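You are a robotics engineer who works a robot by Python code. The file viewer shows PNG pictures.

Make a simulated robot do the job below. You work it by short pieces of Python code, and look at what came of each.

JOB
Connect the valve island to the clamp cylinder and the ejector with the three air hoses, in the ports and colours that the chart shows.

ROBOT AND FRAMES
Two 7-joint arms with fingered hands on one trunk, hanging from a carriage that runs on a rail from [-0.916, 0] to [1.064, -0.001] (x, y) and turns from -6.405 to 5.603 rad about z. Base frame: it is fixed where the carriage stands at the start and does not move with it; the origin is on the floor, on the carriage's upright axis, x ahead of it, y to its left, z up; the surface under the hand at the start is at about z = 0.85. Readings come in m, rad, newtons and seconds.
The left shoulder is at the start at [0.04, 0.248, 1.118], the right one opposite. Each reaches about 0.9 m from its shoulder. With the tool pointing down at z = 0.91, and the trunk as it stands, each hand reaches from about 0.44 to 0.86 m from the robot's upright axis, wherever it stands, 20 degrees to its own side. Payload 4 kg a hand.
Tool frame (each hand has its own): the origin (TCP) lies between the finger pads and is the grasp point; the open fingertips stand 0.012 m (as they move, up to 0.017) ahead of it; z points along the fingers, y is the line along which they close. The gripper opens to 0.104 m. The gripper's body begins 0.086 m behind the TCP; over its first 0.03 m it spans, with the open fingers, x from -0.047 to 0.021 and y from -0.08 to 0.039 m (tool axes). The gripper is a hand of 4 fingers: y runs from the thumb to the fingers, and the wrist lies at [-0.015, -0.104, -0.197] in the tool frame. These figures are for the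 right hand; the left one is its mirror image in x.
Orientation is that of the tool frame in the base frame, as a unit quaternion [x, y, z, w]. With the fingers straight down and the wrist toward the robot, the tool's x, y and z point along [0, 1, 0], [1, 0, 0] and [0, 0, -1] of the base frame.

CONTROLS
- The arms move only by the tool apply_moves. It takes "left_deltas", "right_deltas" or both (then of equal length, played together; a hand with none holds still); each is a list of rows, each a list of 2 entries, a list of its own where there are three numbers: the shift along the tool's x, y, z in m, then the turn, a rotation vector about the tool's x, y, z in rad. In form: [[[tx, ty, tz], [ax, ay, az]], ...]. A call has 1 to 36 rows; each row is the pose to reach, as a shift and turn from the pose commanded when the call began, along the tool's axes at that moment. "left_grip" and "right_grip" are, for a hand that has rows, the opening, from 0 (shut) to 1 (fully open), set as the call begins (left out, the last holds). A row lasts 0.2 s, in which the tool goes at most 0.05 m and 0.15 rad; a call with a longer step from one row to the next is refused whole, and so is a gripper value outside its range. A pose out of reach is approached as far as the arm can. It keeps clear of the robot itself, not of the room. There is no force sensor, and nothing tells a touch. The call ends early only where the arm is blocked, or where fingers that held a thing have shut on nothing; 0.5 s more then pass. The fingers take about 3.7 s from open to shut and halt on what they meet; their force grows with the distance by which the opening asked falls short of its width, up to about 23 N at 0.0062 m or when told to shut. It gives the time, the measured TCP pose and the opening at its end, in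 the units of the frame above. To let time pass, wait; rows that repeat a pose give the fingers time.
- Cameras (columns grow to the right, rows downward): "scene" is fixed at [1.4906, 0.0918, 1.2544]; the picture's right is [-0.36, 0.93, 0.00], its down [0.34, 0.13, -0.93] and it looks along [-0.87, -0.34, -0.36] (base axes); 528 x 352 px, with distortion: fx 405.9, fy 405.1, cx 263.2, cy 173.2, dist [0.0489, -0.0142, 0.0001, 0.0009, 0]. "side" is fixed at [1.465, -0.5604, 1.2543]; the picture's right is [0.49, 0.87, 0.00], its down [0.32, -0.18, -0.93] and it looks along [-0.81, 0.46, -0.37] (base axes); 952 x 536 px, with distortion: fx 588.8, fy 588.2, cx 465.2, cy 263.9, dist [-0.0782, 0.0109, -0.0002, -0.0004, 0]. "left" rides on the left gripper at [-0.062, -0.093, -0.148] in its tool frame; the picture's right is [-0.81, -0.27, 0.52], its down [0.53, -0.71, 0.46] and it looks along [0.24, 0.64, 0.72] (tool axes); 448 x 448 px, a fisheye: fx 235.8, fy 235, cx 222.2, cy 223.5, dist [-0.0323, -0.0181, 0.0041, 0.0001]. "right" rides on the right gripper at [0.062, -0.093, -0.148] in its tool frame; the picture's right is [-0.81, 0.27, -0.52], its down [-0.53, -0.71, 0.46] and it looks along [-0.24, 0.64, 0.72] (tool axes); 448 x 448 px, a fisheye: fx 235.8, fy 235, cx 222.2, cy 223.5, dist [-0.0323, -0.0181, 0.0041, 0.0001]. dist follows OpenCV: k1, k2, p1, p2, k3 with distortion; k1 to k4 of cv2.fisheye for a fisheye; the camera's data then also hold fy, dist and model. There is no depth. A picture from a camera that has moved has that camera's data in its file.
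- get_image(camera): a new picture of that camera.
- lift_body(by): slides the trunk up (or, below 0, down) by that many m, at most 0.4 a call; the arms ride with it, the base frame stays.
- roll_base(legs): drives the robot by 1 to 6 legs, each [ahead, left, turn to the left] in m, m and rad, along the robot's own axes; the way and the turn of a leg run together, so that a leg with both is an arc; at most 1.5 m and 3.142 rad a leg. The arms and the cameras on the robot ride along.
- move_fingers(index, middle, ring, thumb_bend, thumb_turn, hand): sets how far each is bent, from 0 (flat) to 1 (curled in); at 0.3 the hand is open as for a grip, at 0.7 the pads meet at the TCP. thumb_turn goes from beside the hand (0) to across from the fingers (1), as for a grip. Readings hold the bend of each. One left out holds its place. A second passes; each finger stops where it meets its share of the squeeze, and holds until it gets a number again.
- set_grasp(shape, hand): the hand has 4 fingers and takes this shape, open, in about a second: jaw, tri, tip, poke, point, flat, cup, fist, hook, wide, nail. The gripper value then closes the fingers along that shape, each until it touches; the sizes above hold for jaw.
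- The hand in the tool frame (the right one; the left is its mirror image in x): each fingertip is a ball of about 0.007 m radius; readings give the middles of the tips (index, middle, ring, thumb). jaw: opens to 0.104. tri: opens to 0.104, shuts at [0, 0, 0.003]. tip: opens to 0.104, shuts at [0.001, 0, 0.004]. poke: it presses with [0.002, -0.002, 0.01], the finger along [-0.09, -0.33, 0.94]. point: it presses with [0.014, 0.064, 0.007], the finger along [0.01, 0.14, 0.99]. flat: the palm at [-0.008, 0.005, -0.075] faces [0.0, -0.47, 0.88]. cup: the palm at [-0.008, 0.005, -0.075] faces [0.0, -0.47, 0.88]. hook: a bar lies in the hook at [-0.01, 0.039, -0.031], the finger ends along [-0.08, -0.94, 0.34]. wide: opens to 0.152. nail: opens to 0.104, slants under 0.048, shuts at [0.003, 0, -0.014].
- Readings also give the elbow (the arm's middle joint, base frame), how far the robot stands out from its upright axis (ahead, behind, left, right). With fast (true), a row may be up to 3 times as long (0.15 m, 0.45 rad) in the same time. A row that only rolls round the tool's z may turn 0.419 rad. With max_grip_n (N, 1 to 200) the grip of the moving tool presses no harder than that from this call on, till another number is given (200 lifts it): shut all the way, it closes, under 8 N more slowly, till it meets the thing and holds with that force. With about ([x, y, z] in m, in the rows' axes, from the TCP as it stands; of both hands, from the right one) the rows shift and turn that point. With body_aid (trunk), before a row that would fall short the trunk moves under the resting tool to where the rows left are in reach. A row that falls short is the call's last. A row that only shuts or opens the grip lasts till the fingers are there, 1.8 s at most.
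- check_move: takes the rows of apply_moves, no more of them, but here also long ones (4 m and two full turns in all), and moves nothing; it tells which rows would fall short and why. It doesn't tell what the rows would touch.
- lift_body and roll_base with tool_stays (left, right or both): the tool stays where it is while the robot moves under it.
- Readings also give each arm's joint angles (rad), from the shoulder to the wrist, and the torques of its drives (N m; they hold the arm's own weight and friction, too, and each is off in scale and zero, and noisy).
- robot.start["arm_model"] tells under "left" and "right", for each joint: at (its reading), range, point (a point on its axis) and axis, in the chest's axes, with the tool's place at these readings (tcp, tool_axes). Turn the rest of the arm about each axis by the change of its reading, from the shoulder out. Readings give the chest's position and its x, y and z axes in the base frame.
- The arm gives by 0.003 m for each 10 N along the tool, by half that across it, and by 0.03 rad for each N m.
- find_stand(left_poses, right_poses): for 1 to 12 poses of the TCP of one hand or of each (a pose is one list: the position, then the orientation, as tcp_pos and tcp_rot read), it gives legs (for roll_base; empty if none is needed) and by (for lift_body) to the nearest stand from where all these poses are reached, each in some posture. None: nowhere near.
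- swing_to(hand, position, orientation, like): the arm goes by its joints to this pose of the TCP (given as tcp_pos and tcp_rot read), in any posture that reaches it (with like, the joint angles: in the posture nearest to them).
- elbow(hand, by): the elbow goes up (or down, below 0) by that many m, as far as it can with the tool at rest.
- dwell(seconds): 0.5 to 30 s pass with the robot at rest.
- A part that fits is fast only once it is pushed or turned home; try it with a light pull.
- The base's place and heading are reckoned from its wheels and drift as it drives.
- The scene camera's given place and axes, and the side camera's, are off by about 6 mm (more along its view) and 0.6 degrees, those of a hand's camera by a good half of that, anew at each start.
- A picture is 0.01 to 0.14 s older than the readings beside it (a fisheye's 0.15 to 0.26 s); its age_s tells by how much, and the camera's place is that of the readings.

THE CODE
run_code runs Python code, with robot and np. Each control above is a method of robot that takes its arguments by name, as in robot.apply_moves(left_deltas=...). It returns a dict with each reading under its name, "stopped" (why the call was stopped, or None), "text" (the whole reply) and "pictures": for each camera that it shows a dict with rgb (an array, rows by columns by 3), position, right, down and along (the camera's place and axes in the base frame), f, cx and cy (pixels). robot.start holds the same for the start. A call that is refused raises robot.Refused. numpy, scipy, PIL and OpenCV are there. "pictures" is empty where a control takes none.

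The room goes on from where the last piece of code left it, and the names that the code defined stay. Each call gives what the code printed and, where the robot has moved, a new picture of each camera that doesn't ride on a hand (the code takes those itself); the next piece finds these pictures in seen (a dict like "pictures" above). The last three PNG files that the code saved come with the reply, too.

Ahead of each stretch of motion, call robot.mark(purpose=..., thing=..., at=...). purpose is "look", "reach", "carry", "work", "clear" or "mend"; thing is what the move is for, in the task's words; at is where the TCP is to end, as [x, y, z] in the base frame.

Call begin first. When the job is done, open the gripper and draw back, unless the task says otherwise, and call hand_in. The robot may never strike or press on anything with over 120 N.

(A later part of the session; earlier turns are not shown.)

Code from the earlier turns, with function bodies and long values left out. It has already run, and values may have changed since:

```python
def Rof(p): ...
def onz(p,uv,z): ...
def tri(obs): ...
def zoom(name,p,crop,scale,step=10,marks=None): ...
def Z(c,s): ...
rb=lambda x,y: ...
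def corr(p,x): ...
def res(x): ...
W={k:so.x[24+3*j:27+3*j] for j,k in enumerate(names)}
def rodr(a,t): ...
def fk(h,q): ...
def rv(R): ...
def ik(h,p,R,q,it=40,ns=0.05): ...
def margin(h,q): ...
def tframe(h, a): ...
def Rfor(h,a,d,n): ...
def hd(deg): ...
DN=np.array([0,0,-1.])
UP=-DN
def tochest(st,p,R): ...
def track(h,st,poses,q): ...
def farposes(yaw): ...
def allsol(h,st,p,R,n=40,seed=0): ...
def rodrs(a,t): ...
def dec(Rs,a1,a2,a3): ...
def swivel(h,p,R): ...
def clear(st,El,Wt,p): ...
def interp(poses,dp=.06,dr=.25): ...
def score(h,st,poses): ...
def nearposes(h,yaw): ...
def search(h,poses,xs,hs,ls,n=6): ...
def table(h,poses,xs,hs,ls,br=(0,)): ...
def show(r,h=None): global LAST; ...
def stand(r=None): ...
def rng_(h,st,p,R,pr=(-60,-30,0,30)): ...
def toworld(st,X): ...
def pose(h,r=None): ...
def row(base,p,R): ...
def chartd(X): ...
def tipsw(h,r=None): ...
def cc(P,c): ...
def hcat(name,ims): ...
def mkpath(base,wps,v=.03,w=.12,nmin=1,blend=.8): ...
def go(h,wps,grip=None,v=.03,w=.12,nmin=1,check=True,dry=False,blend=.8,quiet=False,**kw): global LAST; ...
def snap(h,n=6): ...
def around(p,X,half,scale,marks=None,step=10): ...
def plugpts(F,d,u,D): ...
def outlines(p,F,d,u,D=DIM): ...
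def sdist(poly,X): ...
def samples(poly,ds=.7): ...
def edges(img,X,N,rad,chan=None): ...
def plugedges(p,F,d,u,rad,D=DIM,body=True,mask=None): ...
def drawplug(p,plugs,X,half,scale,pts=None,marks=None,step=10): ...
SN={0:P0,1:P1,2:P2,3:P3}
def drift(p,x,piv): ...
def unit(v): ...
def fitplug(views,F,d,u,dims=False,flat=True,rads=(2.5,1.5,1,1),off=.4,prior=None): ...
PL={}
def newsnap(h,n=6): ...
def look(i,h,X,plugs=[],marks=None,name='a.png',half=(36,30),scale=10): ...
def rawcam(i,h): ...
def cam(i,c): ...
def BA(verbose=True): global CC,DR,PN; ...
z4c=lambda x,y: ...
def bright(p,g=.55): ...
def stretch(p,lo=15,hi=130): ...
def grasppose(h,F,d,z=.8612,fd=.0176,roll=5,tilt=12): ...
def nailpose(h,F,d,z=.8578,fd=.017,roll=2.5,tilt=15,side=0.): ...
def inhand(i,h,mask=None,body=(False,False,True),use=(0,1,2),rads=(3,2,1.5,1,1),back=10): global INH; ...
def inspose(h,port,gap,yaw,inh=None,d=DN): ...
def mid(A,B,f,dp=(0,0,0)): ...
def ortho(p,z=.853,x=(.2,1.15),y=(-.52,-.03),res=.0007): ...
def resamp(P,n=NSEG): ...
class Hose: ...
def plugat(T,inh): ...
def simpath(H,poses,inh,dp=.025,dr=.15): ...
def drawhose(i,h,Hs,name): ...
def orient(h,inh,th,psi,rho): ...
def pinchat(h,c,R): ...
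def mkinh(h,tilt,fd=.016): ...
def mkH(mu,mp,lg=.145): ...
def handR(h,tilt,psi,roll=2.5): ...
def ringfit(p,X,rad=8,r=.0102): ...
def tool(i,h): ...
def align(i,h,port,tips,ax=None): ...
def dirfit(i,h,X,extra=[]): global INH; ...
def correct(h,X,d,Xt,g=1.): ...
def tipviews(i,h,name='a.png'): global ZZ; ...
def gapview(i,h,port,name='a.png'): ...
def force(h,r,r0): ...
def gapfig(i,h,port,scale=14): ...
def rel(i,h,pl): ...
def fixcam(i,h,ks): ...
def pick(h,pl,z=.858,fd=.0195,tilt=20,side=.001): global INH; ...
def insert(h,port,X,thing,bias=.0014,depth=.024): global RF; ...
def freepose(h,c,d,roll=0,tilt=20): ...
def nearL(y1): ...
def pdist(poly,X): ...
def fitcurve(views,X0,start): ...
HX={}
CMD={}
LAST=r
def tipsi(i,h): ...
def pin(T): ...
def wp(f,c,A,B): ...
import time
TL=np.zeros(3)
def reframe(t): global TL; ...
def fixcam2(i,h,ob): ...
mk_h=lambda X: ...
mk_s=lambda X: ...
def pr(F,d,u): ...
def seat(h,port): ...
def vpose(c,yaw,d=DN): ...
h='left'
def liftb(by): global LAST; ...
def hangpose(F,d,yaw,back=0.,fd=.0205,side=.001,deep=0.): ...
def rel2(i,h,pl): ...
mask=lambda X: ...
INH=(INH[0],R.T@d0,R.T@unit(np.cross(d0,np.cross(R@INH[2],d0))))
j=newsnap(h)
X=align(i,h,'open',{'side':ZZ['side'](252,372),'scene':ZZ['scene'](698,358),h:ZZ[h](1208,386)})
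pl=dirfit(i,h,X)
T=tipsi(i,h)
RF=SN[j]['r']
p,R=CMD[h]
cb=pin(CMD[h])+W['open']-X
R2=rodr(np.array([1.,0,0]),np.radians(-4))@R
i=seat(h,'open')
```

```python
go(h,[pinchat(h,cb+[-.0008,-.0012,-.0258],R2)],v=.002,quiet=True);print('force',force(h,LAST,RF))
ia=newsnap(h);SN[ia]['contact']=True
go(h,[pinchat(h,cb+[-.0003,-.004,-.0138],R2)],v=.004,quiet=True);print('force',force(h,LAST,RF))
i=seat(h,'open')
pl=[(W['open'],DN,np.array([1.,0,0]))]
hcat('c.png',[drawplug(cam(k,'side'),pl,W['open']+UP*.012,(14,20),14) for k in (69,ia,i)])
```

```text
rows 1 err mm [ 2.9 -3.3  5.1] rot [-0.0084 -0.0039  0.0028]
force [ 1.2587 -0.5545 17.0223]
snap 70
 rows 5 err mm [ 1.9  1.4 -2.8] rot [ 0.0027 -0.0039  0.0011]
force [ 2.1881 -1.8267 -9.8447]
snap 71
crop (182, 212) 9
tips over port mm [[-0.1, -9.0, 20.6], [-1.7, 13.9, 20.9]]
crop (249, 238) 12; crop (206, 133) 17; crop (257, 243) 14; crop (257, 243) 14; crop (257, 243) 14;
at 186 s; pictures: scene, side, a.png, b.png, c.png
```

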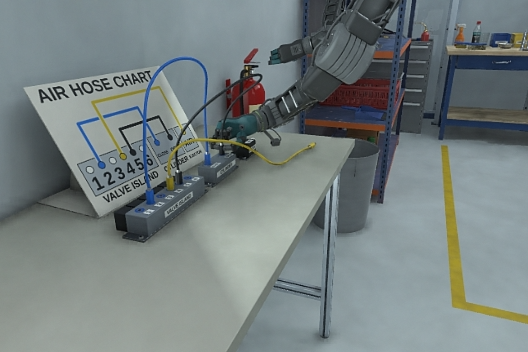

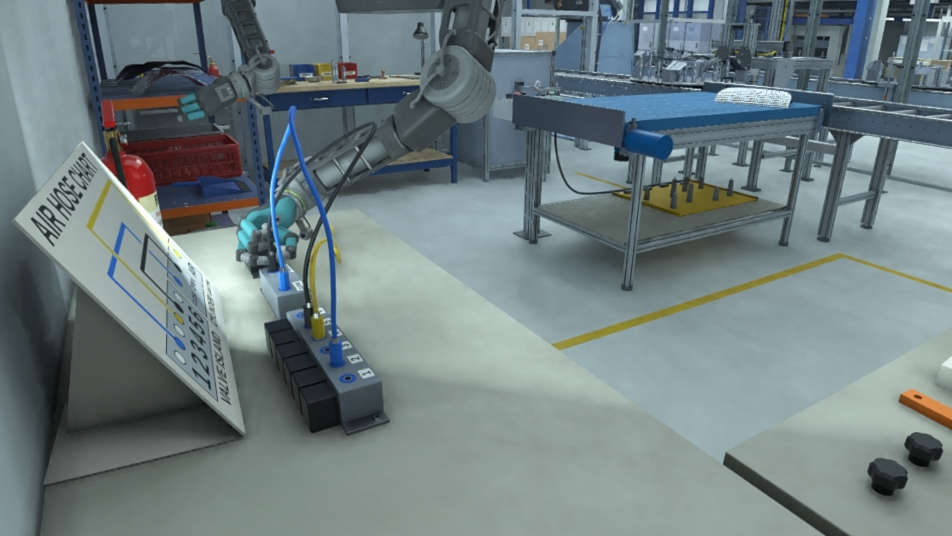

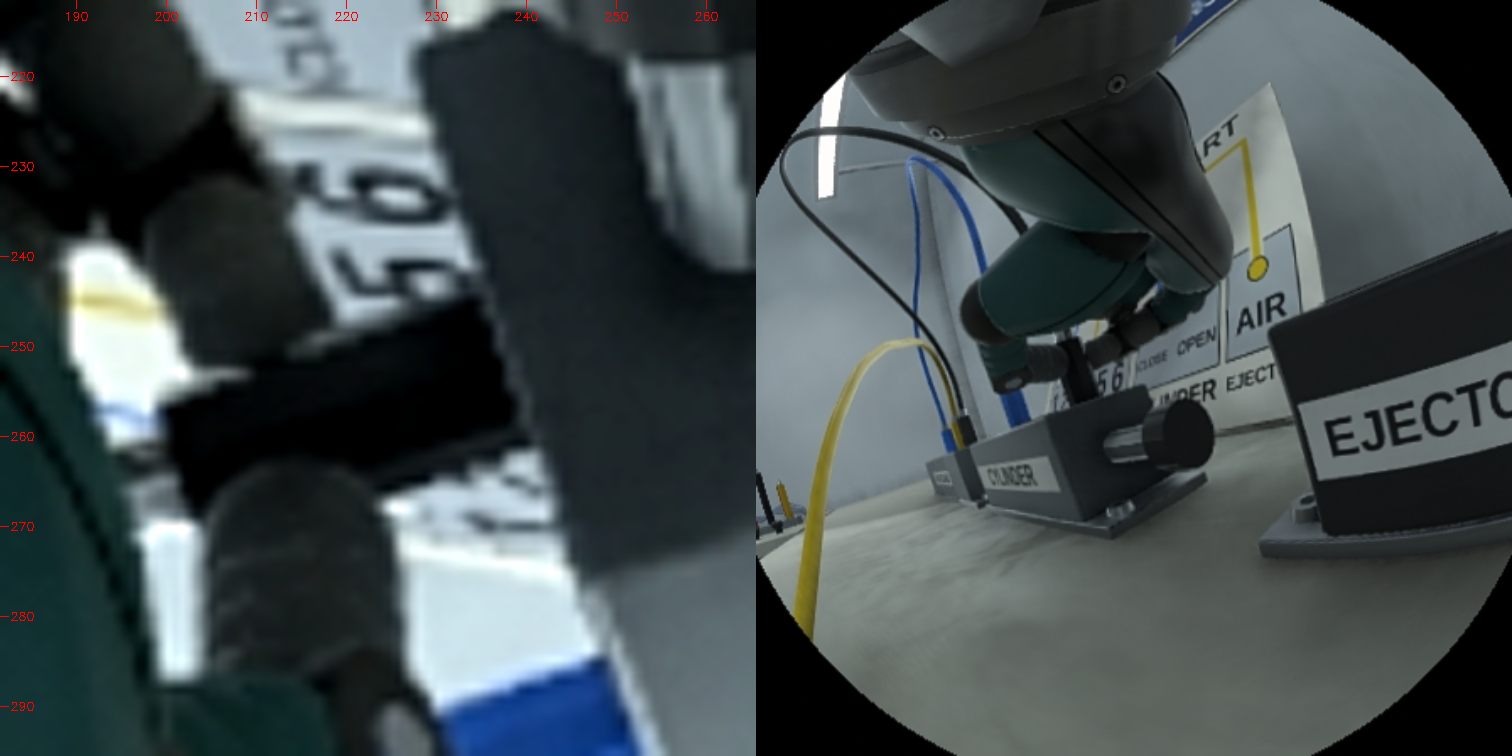

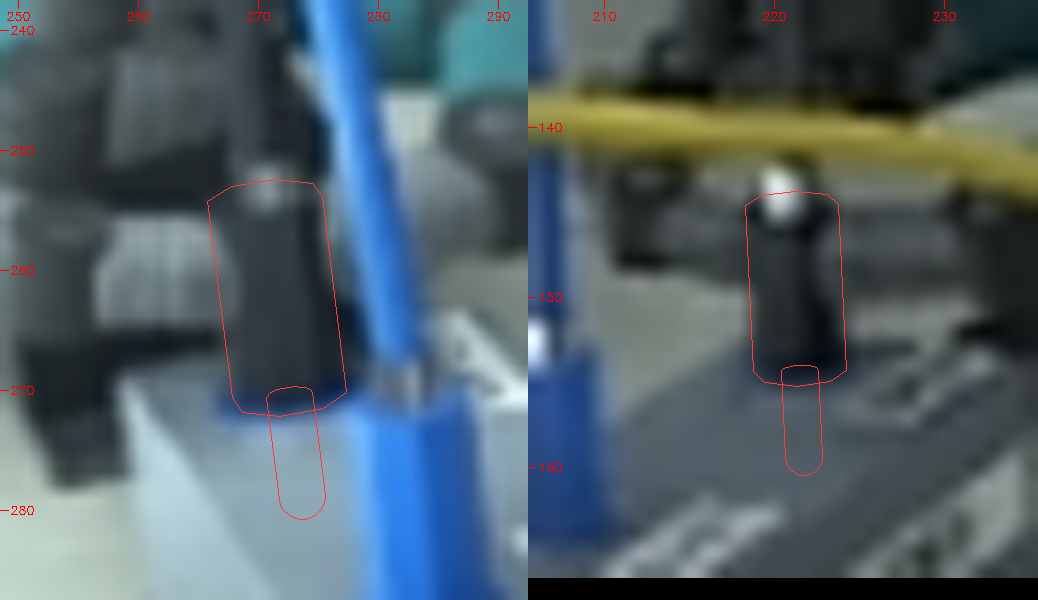

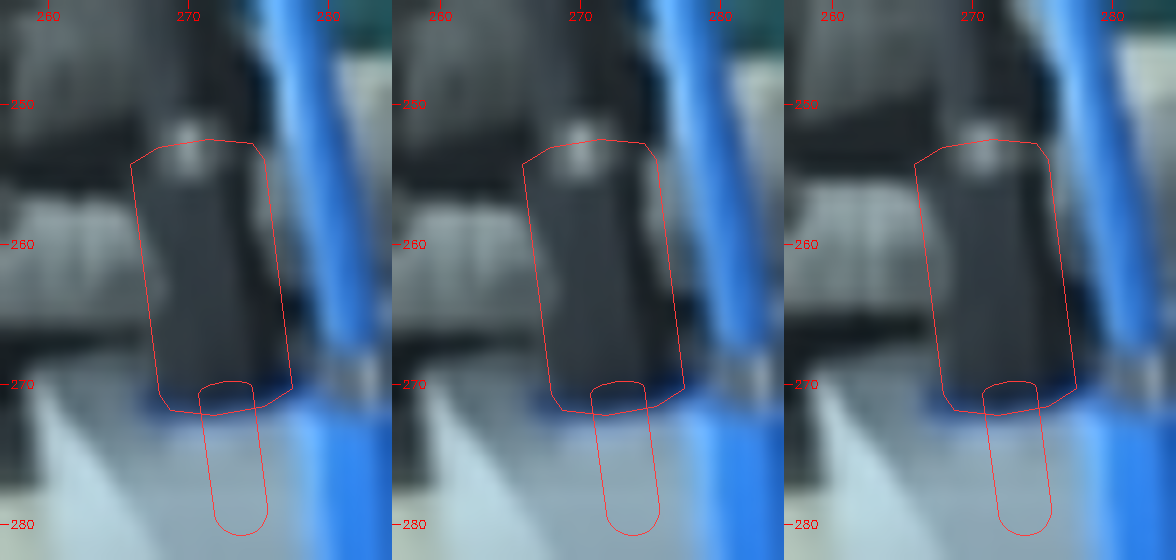

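```python
F,d,u=PL['y2'];ply=(F+TL*[1,1,0],d,u)
hcat('a.png',[drawplug(cam(k,c),[ply],F,(26,20),10) for k,c in ((46,'scene'),(71,'scene'),(62,'left'))])
hcat('b.png',[drawplug(cam(k,c),[ply],F,(26,20),10) for k,c in ((46,'side'),(52,'side'),(62,'scene'))])
```

```text
crop (285, 124) 10; crop (285, 124) 10; crop (152, 9) 10; crop (301, 207) 10; crop (301, 207) 10; crop (285, 124) 10;
at 186 s; pictures: a.png, b.png
```

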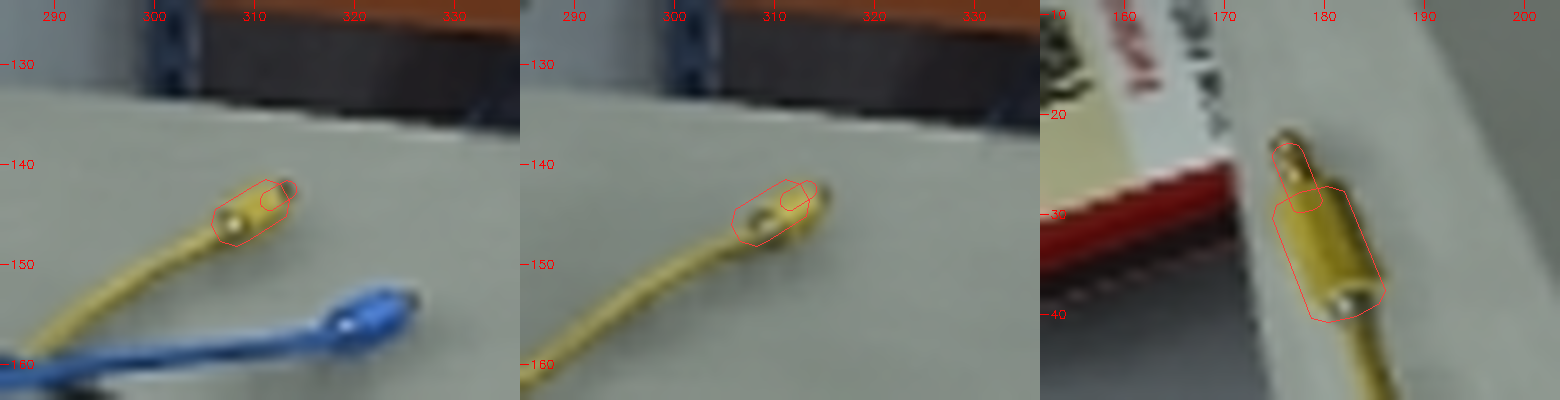

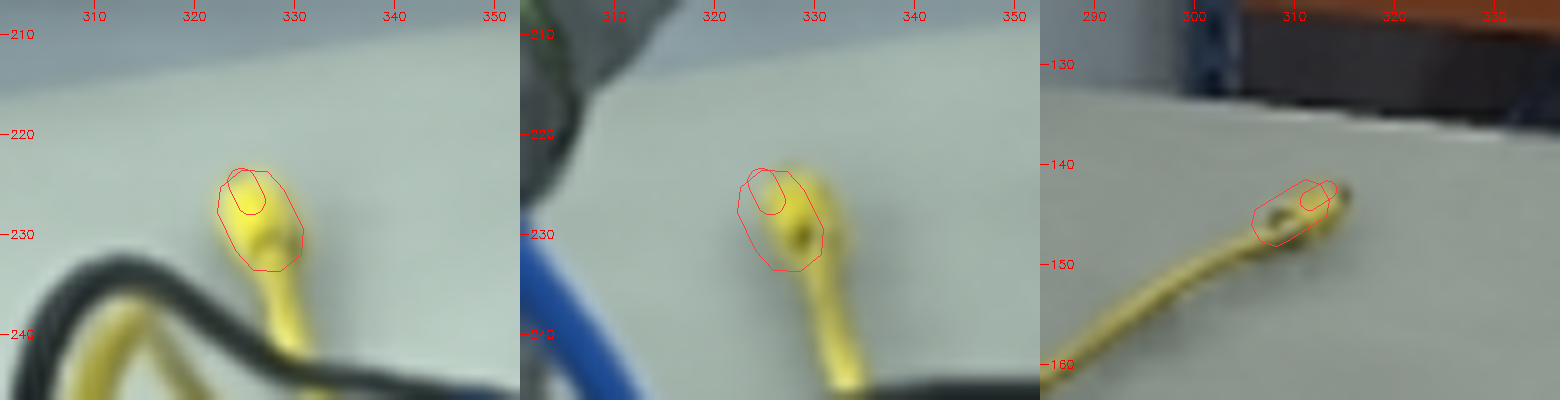

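```python
p,R=CMD[h];F=np.array([.2615,-.2098,.858]);d=unit([-.985,.17,0]);ply=(F,d,UP.copy())
G=nailpose(h,F,d,z=.8582,fd=.02,tilt=20,side=.001)
path1=[(p-hd(0)*.02+UP*.003,R),(p-hd(0)*.045+UP*.035,R)]
A=path1[-1]
path2=[wp(.2,[.46,-.36,.985],A,G),wp(.65,[.36,-.27,.975],A,G),wp(.97,[.288,-.218,.925],A,G),(G[0]+UP*.025,G[1])]
go(h,path1+path2,dry=True,v=.03)
robot.mark(purpose='clear',thing='black hose, cylinder end',at=path1[-1][0].tolist())
go(h,[CMD[h]],grip=.25,check=False,quiet=True);print(LAST[h+'_opening'])
go(h,path1,v=.018,quiet=True)
i=newsnap(h);gapview(i,h,'open','b.png')
robot.mark(purpose='reach',thing='yellow hose, ejector end',at=G[0].tolist())
go(h,path2,v=.03,w=.12)
i=newsnap(h);look(i,h,F-d*.008,[ply],tipsi(i,h));rel(i,h,ply)
```

```text
19 every row is in reach
left fingertips at the last pose, as now bent (base frame): [[0.279, -0.224, 0.883], [0.308, -0.214, 0.92], [0.326, -0.216, 0.92], [0.284, -0.202, 0.883]]
 rows 1 err mm [ 0.7 -1.7 -1.8] rot [-0.     -0.0027  0.0015]
0.0267
 rows 5 err mm [ 1.9  0.8 -2.1] rot [ 0.0011 -0.0011 -0.0002]
snap 72
crop (232, 223) 9
tips over port mm [[-44.8, -19.9, 59.7], [-45.7, 20.9, 58.4]]
stopped None t 192.2 base [0.2232, -0.0012, -1.201] chest [0.2214, 0.0004, 1.4489]
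left [0.2791, -0.2134, 0.8673] [0.981, -0.086, -0.175, 0.008] open 0.0264 bend [0.71, 0.93, 0.95, 0.5, 1.0]
 q [0.087, 0.641, -1.326, 1.88, -0.209, -0.593, 1.162] el [0.6367, 0.0835, 1.1726]
 tips [[-0.002, 0.02, -0.0142], [0.0078, -0.0039, -0.0486], [0.0259, -0.0061, -0.0561], [-0.0013, -0.0209, -0.0151]]
 tau [4.37, 2.03, 2.59, 6.85, -0.25, 0.58, 0.1]
 rows 17 err mm [ 0.6  1.5 -2.2] rot [-0.0021  0.0005  0.0041]
snap 73
crop (294, 197) 10; crop (276, 114) 10; crop (198, 239) 10; 
tips rel (along,lat,up) [[-21.1, 20.7, 24.4], [-21.9, -20.2, 23.1]]
at 192 s; pictures: scene, side, b.png, a.png
```

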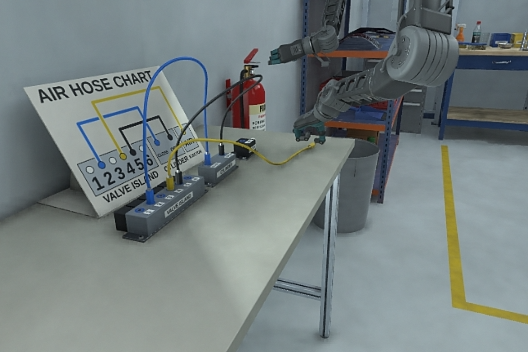

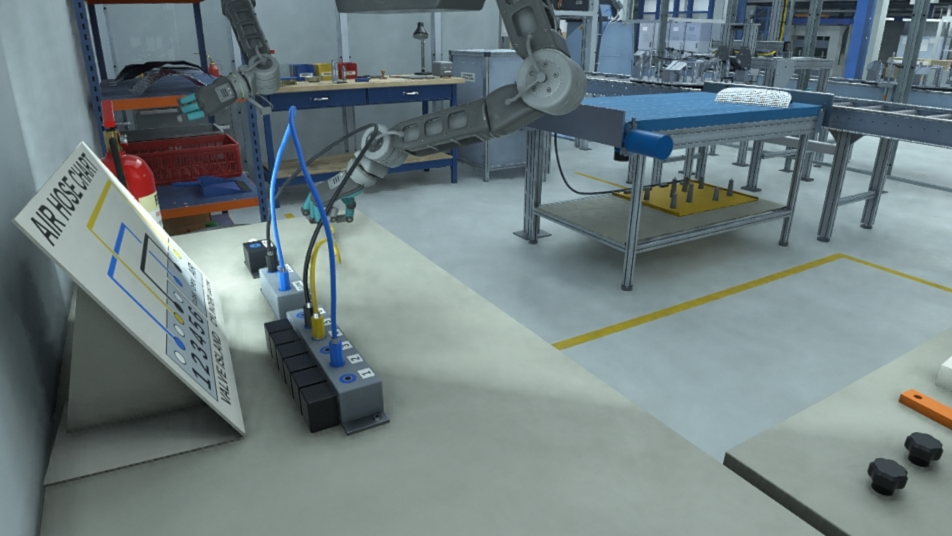

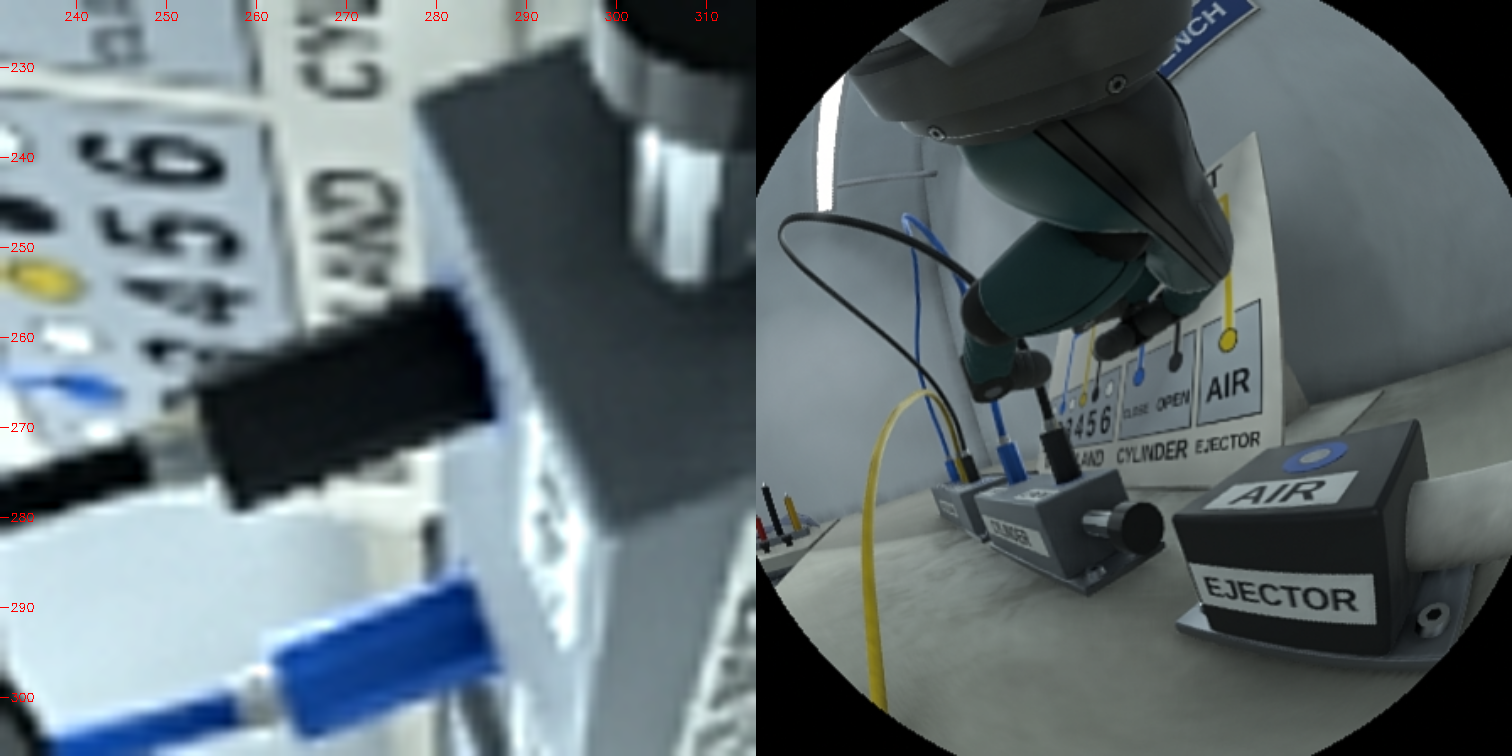

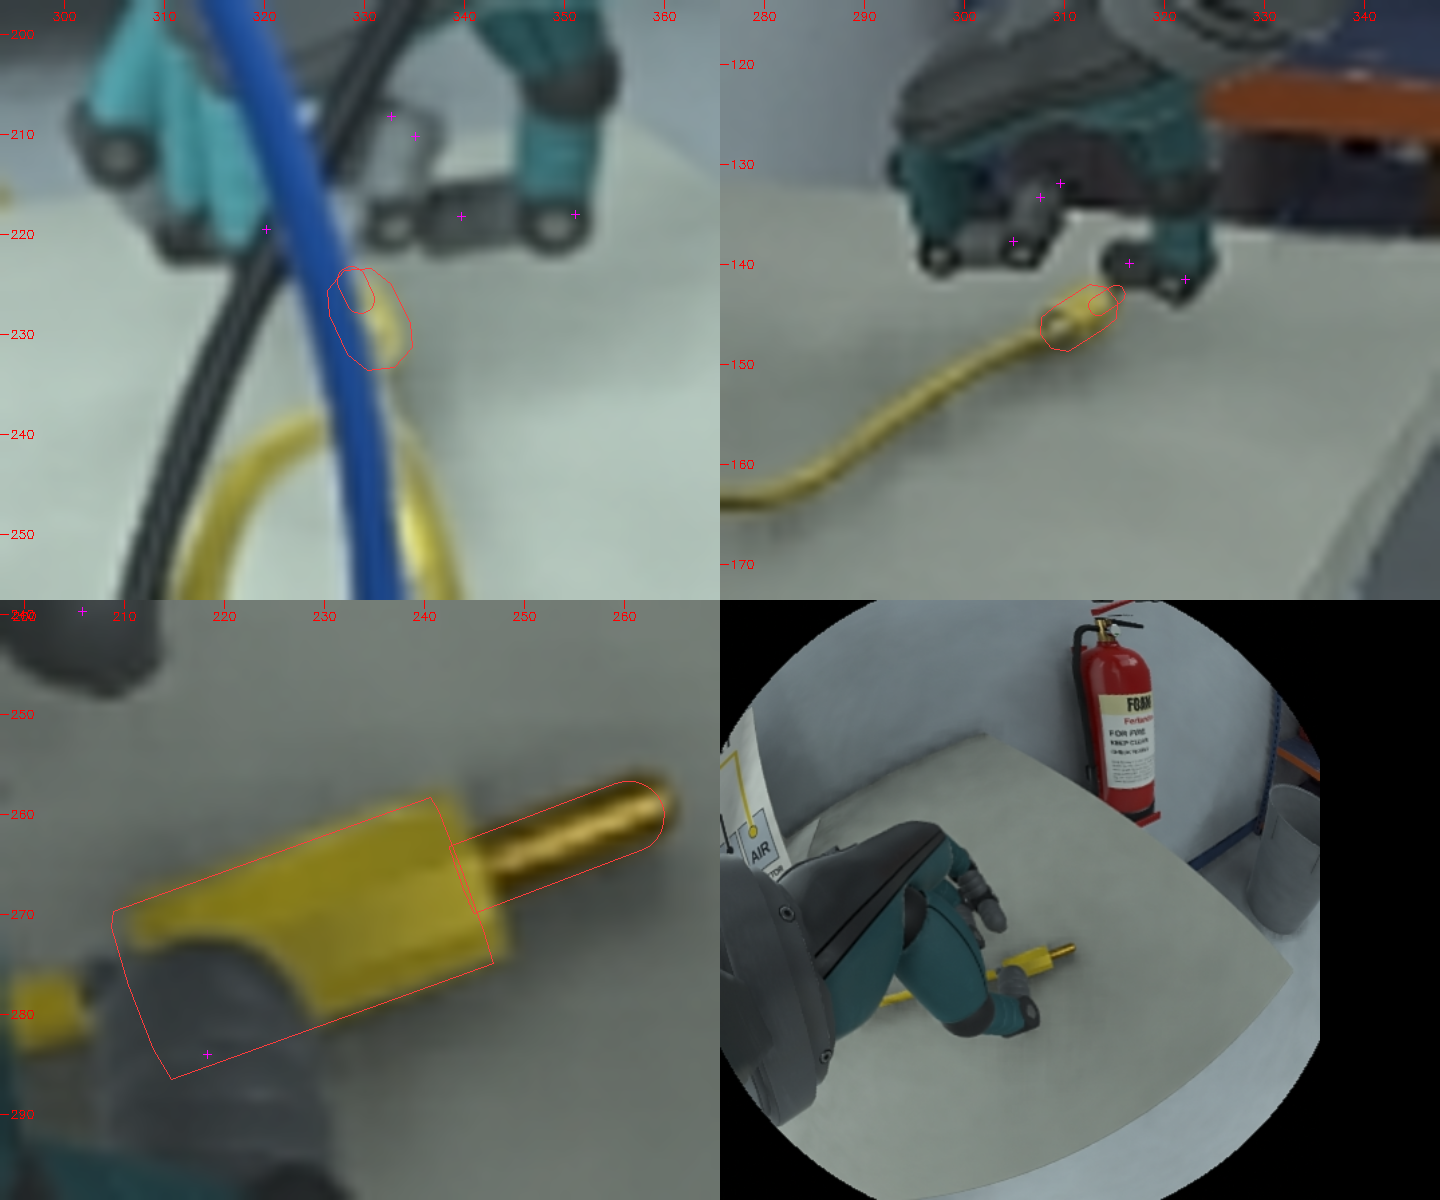

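```python
mask=lambda X:~((X[:,0]<231)&(X[:,1]>269.5))
F,d,u,o,D,E=fitplug([(cam(i,h),True,mask)],*ply,flat=True,rads=(3,2,1.5,1),prior=lambda F,d,u:[(F[2]-.8578)/.0003])
print(F,d,u,o);pl=(F,unit([d[0],d[1],0]),UP.copy());rel(i,h,pl)
e_=tool(i,h)[0]-CMD[h][0];print(e_)
assert np.linalg.norm(F-ply[0])<.004
i=pick(h,pl,z=.8588,fd=.02,side=.0015)
```

```text
[ 0.2599 -0.2101  0.8578] [-0.9875  0.1579 -0.0011] [-0.0006  0.0032  1.    ] [[0.0098 0.0219]]
tips rel (along,lat,up) [[-22.4, 20.4, 24.6], [-23.7, -20.5, 23.4]]
[ 0.0005  0.0006 -0.002 ]
 rows 5 err mm [ 1.5 -0.2 -0.8] rot [-0.0011  0.0006 -0.0024]
force [0.4952 0.0179 3.3867]
[[-22.1  22.    1.4]
 [-23.1 -19.5   0.4]]
stopped None t 195.1 base [0.2232, -0.0012, -1.201] chest [0.2222, 0.0004, 1.4483]
left [0.2779, -0.2168, 0.8436] [0.981, -0.082, -0.175, 0.009] open 0.0098 bend [0.74, 0.97, 0.99, 0.5, 1.0]
 q [0.063, 0.599, -1.309, 1.791, -0.244, -0.545, 1.176] el [0.6266, 0.0859, 1.1651]
 tips [[-0.0026, 0.0112, -0.0127], [0.0076, -0.0046, -0.0529], [0.025, -0.0069, -0.061], [-0.0036, -0.0143, -0.0158]]
 tau [4.56, 2.06, 1.89, 5.84, -0.23, 0.28, -0.01]
 rows 1 err mm [ 1.  -1.3 -1.5] rot [-0.0027  0.0007 -0.0001]
snap 74
tips rel (along,lat,up) [[-20.6, 14.3, -1.1], [-20.8, -11.3, 1.0]]
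crop (293, 197) 10; crop (276, 114) 10; crop (194, 226) 10; 
(array([-0.0226, -0.003 , -0.0073]), array([-0.9394,  0.0001,  0.3429]), array([-0.3426,  0.0469, -0.9383]))
at 195 s; pictures: scene, side, a.png
```

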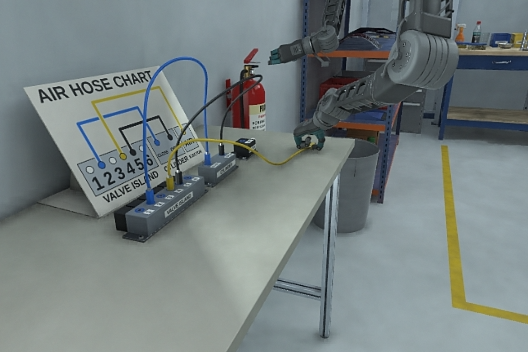

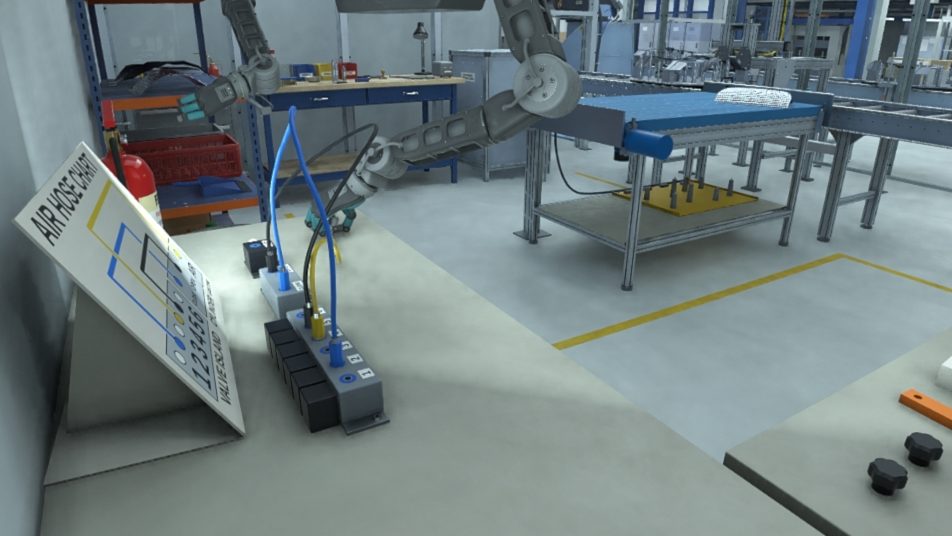

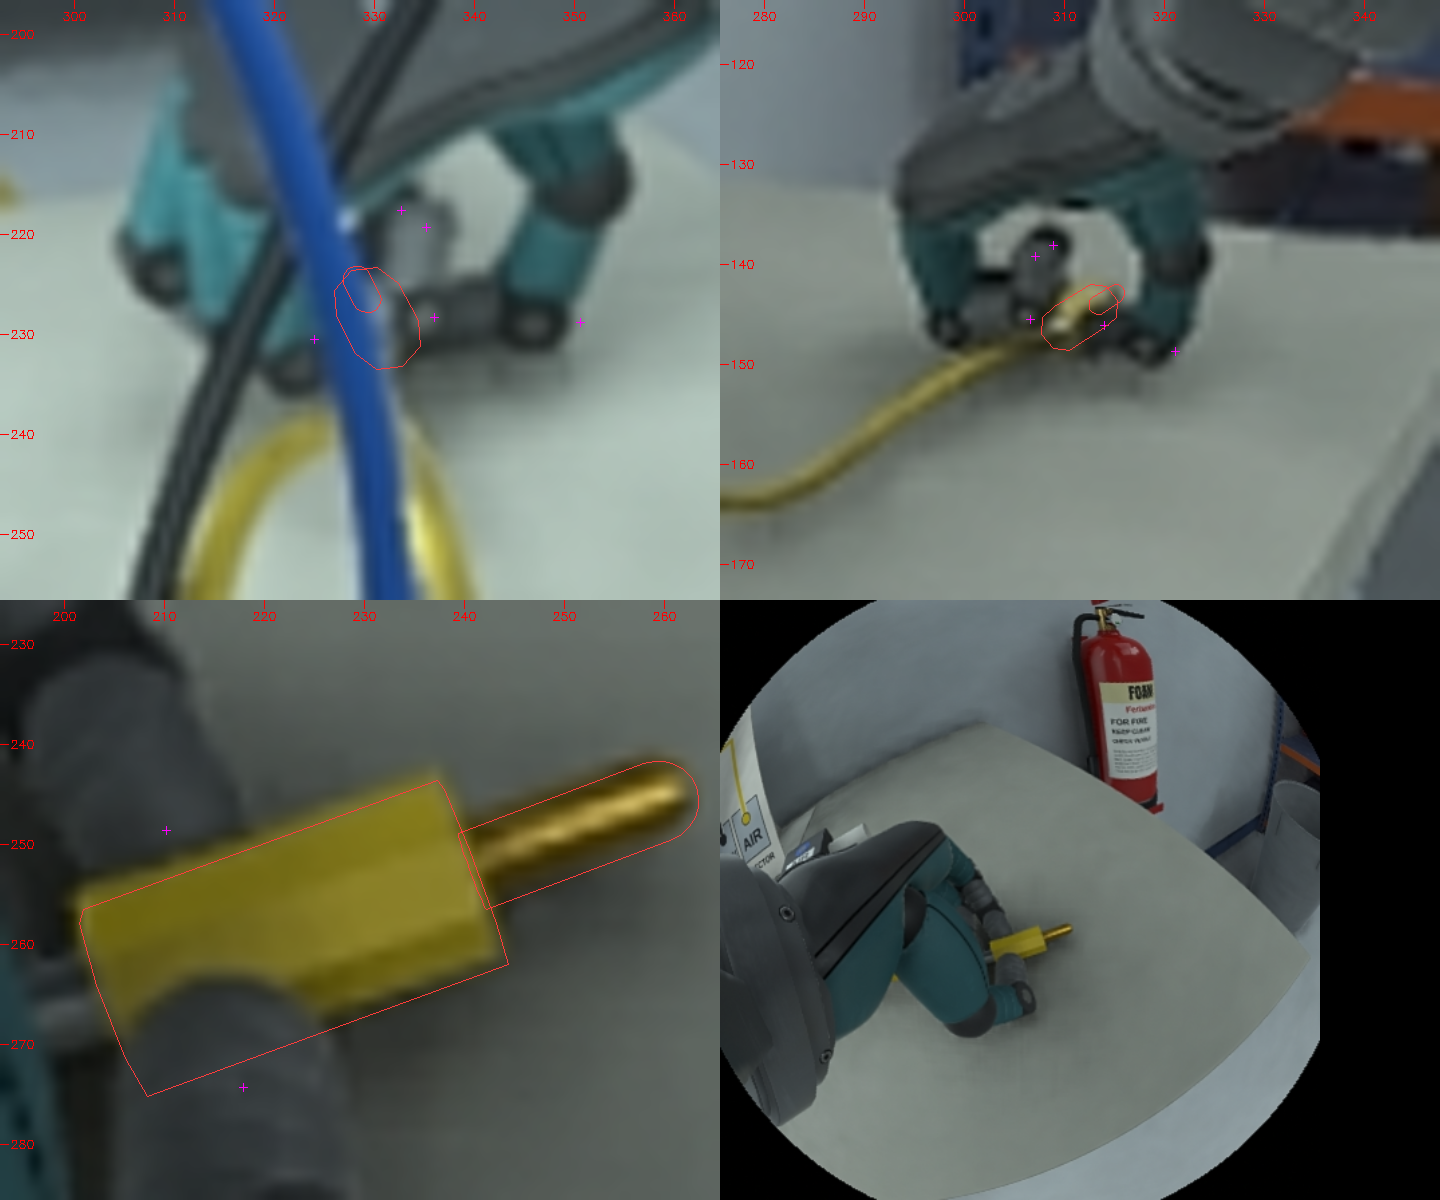

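```python
INH=(INH[0]+[.0003,.0012,.0004],INH[1],INH[2])
A=CMD[h];B=inspose(h,W['air'],.022,-5)
cs=[[.305,-.23,.91],[.347,-.28,.965],[.39,-.355,.995],[.41,-.39,.985]]
path=[(A[0]+[.001,0,.01],A[1])]+[wp(f,c,A,B) for f,c in zip([.03,.25,.68,.97],cs)]+[B]
P=HX['y'];P=P[::-1] if P[0][0]>P[-1][0] else P
H=Hose(P,.145);H.end=(W['p4']+UP*.032,DN);print(H.L);prev=A
for T in path:
    m=simpath(H,[prev,T],INH,dp=.04);prev=T;print(m[-1].round(4),'top',H.X[H.X[:,2].argmax()].round(3),'span',np.linalg.norm(H.X[0]-H.X[-1]).round(3))
print(H.X[::3].round(3))
go(h,path,dry=True,v=.025,w=.1)
out,me,tot=track(h,stand(),path,np.array(LAST[h+'_joint angles']));print([o[0].round(2).tolist() for o in out],me)
```

```text
0.6227402175983464
[-0.0138  0.0139] top [ 0.741 -0.355  0.991] span 0.546
[-0.0215  0.023 ] top [ 0.76  -0.336  0.993] span 0.515
[-0.0277  0.0337] top [ 0.781 -0.311  1.009] span 0.464
[-0.0099  0.0133] top [ 0.619 -0.431  1.144] span 0.42
[-0.015  0.015] top [ 0.589 -0.397  1.156] span 0.401
[-0.0131  0.0132] top [ 0.601 -0.394  1.142] span 0.395
[[ 0.412 -0.393  0.967]
 [ 0.423 -0.393  1.033]
 [ 0.459 -0.393  1.089]
 [ 0.514 -0.394  1.126]
 [ 0.579 -0.394  1.141]
 [ 0.645 -0.394  1.136]
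 [ 0.707 -0.394  1.112]
 [ 0.758 -0.394  1.069]
 [ 0.791 -0.394  1.012]
 [ 0.804 -0.394  0.946]]
20 every row is in reach
left fingertips at the last pose, as now bent (base frame): [[0.413, -0.406, 0.954], [0.381, -0.389, 0.978], [0.379, -0.385, 0.996], [0.412, -0.381, 0.955]]
[[0.07, 0.61, -1.31, 1.83, -0.23, -0.57, 1.16], [0.13, 0.69, -1.31, 1.98, -0.13, -0.69, 1.1], [0.26, 0.63, -1.3, 2.1, -0.13, -1.14, 0.92], [0.41, 0.33, -1.38, 1.86, -0.46, -1.63, 0.61], [0.42, 0.15, -1.43, 1.49, -0.78, -1.71, 0.46], [0.4, 0.1, -1.43, 1.34, -0.84, -1.66, 0.5]] 4.344544929239111e-14
at 195 s; pictures: scene, side
```

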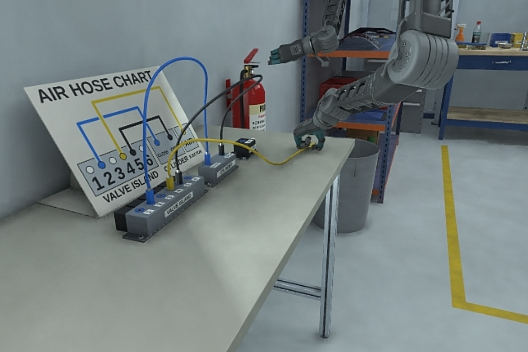

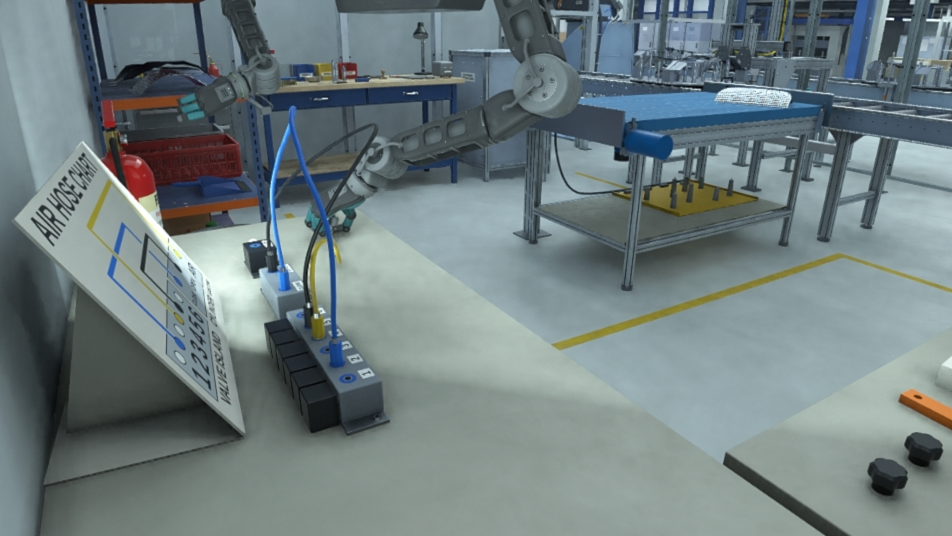

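```python
robot.mark(purpose='carry',thing='yellow hose, ejector end to AIR',at=B[0].tolist())
r=go(h,path[:1],grip=0.,max_grip_n=18,v=.005,check=False,quiet=True);print(r[h+'_opening'])
assert r[h+'_opening']>.006
go(h,path[1:],v=.022,w=.09)
time.sleep(1.5)
i=newsnap(h);fixcam(i,h,['air']);tipviews(i,h)
hcat('b.png',[around(cam(i,h),W['air']+UP*.025,(55,35),9,marks=[W['air']]),SN[i][h]['rgb']])
```

```text
rows 4 err mm [ 0.3 -0.7 -2.9] rot [-0.0027  0.0007 -0.0001]
0.0075
stopped None t 201.0 base [0.2232, -0.0012, -1.201] chest [0.2226, -0.0007, 1.4471]
left [0.4276, -0.3974, 0.9522] [0.819, -0.036, 0.573, 0.024] open 0.0075 bend [0.74, 1.0, 1.0, 0.5, 1.0]
 q [0.541, 0.108, -1.611, 1.333, -0.646, -1.749, 0.602] el [0.5341, -0.1028, 1.1682]
 tips [[-0.003, 0.0098, -0.0138], [0.0078, -0.0031, -0.0577], [0.0254, -0.0045, -0.0652], [-0.0028, -0.0136, -0.0157]]
 tau [11.22, -4.42, 4.38, 5.74, -0.86, -0.43, 0.09]
 rows 22 err mm [ 1.5 -0.9 -1.8] rot [ 0.0018 -0.0003  0.0008]
snap 75
air [-0.7  1.1] 0.15; cam fix [ 0.0004 -0.0007 -0.0001  0.0003  0.0002 -0.0001] [ 0.1 -0.2]
side pred [245. 366.]
scene pred [690. 367.]
left pred [1209.  376.]
crop (201, 211) 9
at 201 s; pictures: scene, side, a.png, b.png
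```

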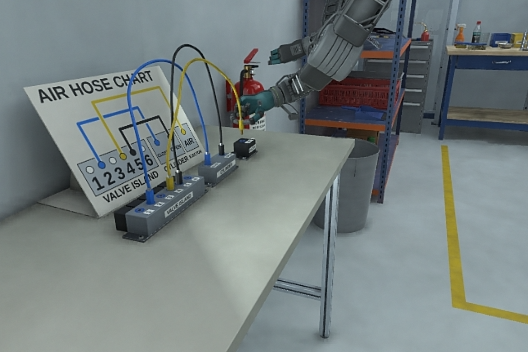

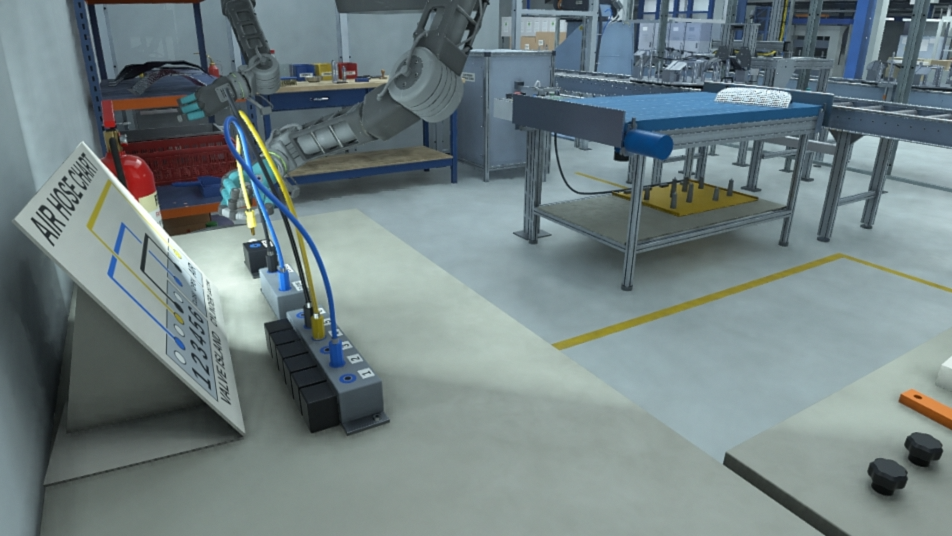

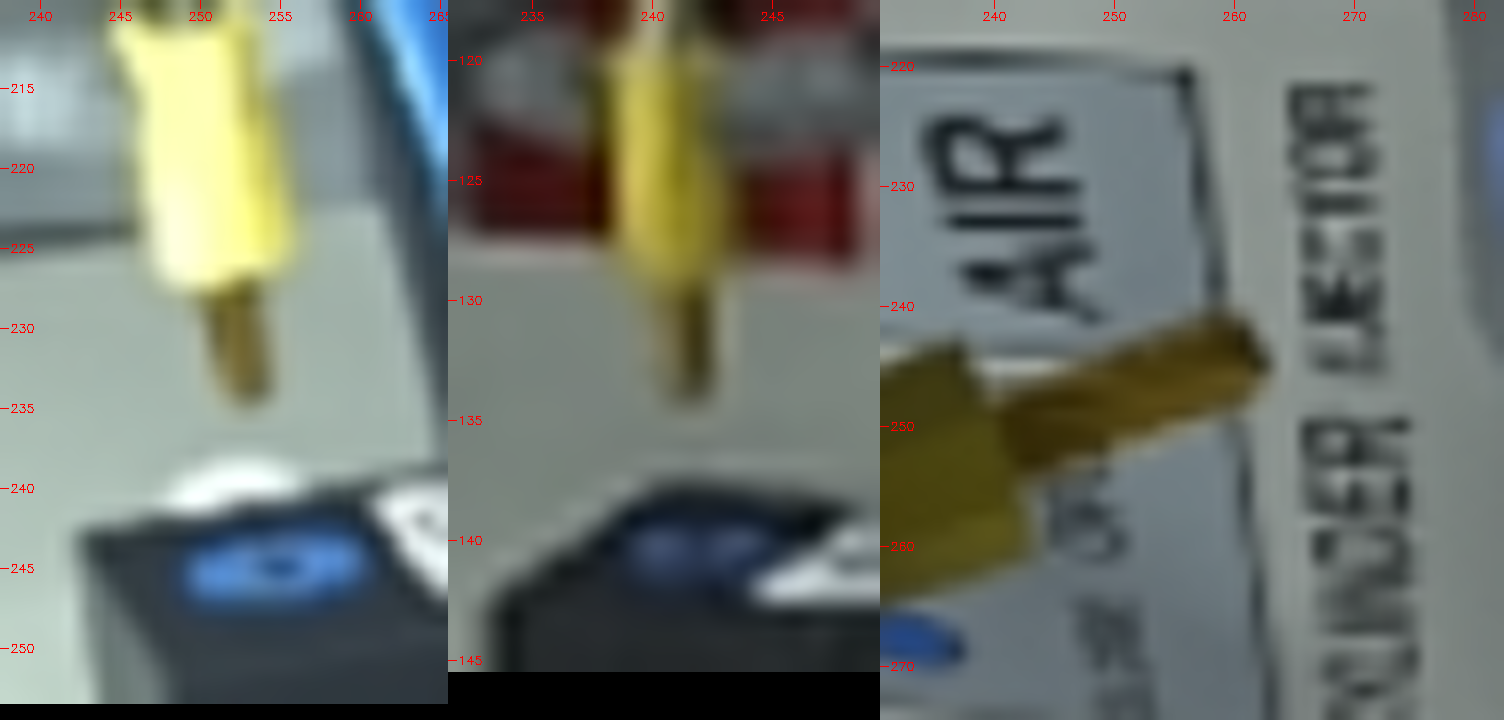

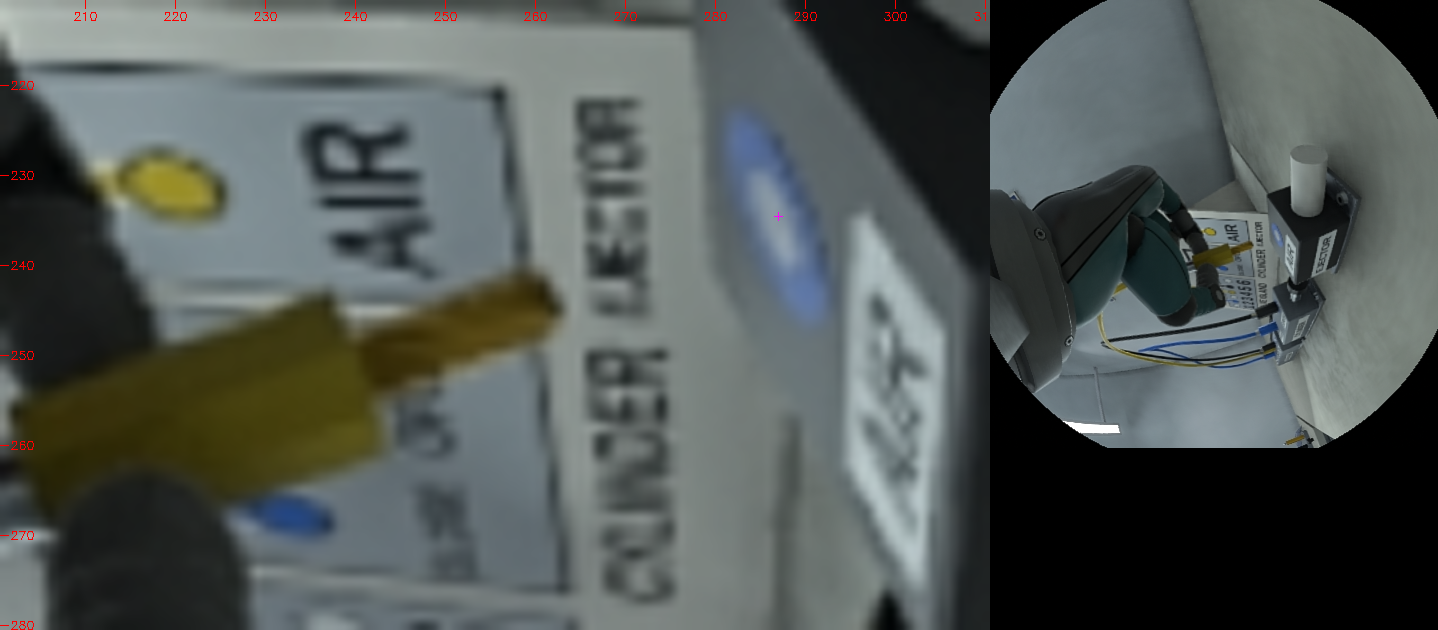

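```python
fixcam2(i,h,{'air':Z((201,211),9)(773,218)})
Xp=align(i,h,'air',{'side':ZZ['side'](277,564),'scene':ZZ['scene'](698,553),h:Z((201,211),9)(773,218)})
X=align(i,h,'air',{'side':ZZ['side'](245,379),'scene':ZZ['scene'](689,378),h:ZZ[h](1224,358)})
pl=dirfit(i,h,X)
assert np.abs(X-W['air'])[:2].max()<.004 and np.abs(pl[1][:2]).max()<.08
go(h,[correct(h,X,unit([pl[1][0]*.5,.02,-1]),W['air']+(Xp-W['air'])*[1,1,0]+UP*.006)],v=.008,quiet=True)
time.sleep(1.)
i=newsnap(h);fixcam(i,h,['air']);tipviews(i,h)
hcat('b.png',[around(cam(i,h),W['air']+UP*.02,(50,35),10,marks=[W['air']]),SN[i][h]['rgb']])
```

```text
cam fix [ 0.0005 -0.0008 -0.0001  0.0003  0.0002 -0.0001] [ 0.1 -0.1]
tip-port mm [ 0.7 -0.4  0.1] [('side', [-0.17, 0.0]), ('scene', [0.0, -0.29]), ('left', [0.11, 0.05])]
tip-port mm [ 0.4 -1.2 22.3] [('side', [-0.18, -0.14]), ('scene', [-0.0, -0.1]), ('left', [0.12, 0.04])]
d [ 0.0032 -0.0075 -1.    ] inh (array([-0.0238, -0.0015, -0.007 ]), array([-0.9378,  0.0094,  0.347 ])) [[-0.2952  0.0473]]
 rows 4 err mm [ 1.8  0.7 -2.4] rot [ 0.0034 -0.0022  0.0026]
snap 76
air [1.7 1.4] 0.09; cam fix [-0.0011 -0.0009  0.0003  0.0004 -0.0004 -0.    ] [-0.3 -0.2]
side pred [247. 372.]
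scene pred [680. 361.]
left pred [1204.  373.]
crop (193, 214) 10
at 202 s; pictures: scene, side, a.png, b.png
```

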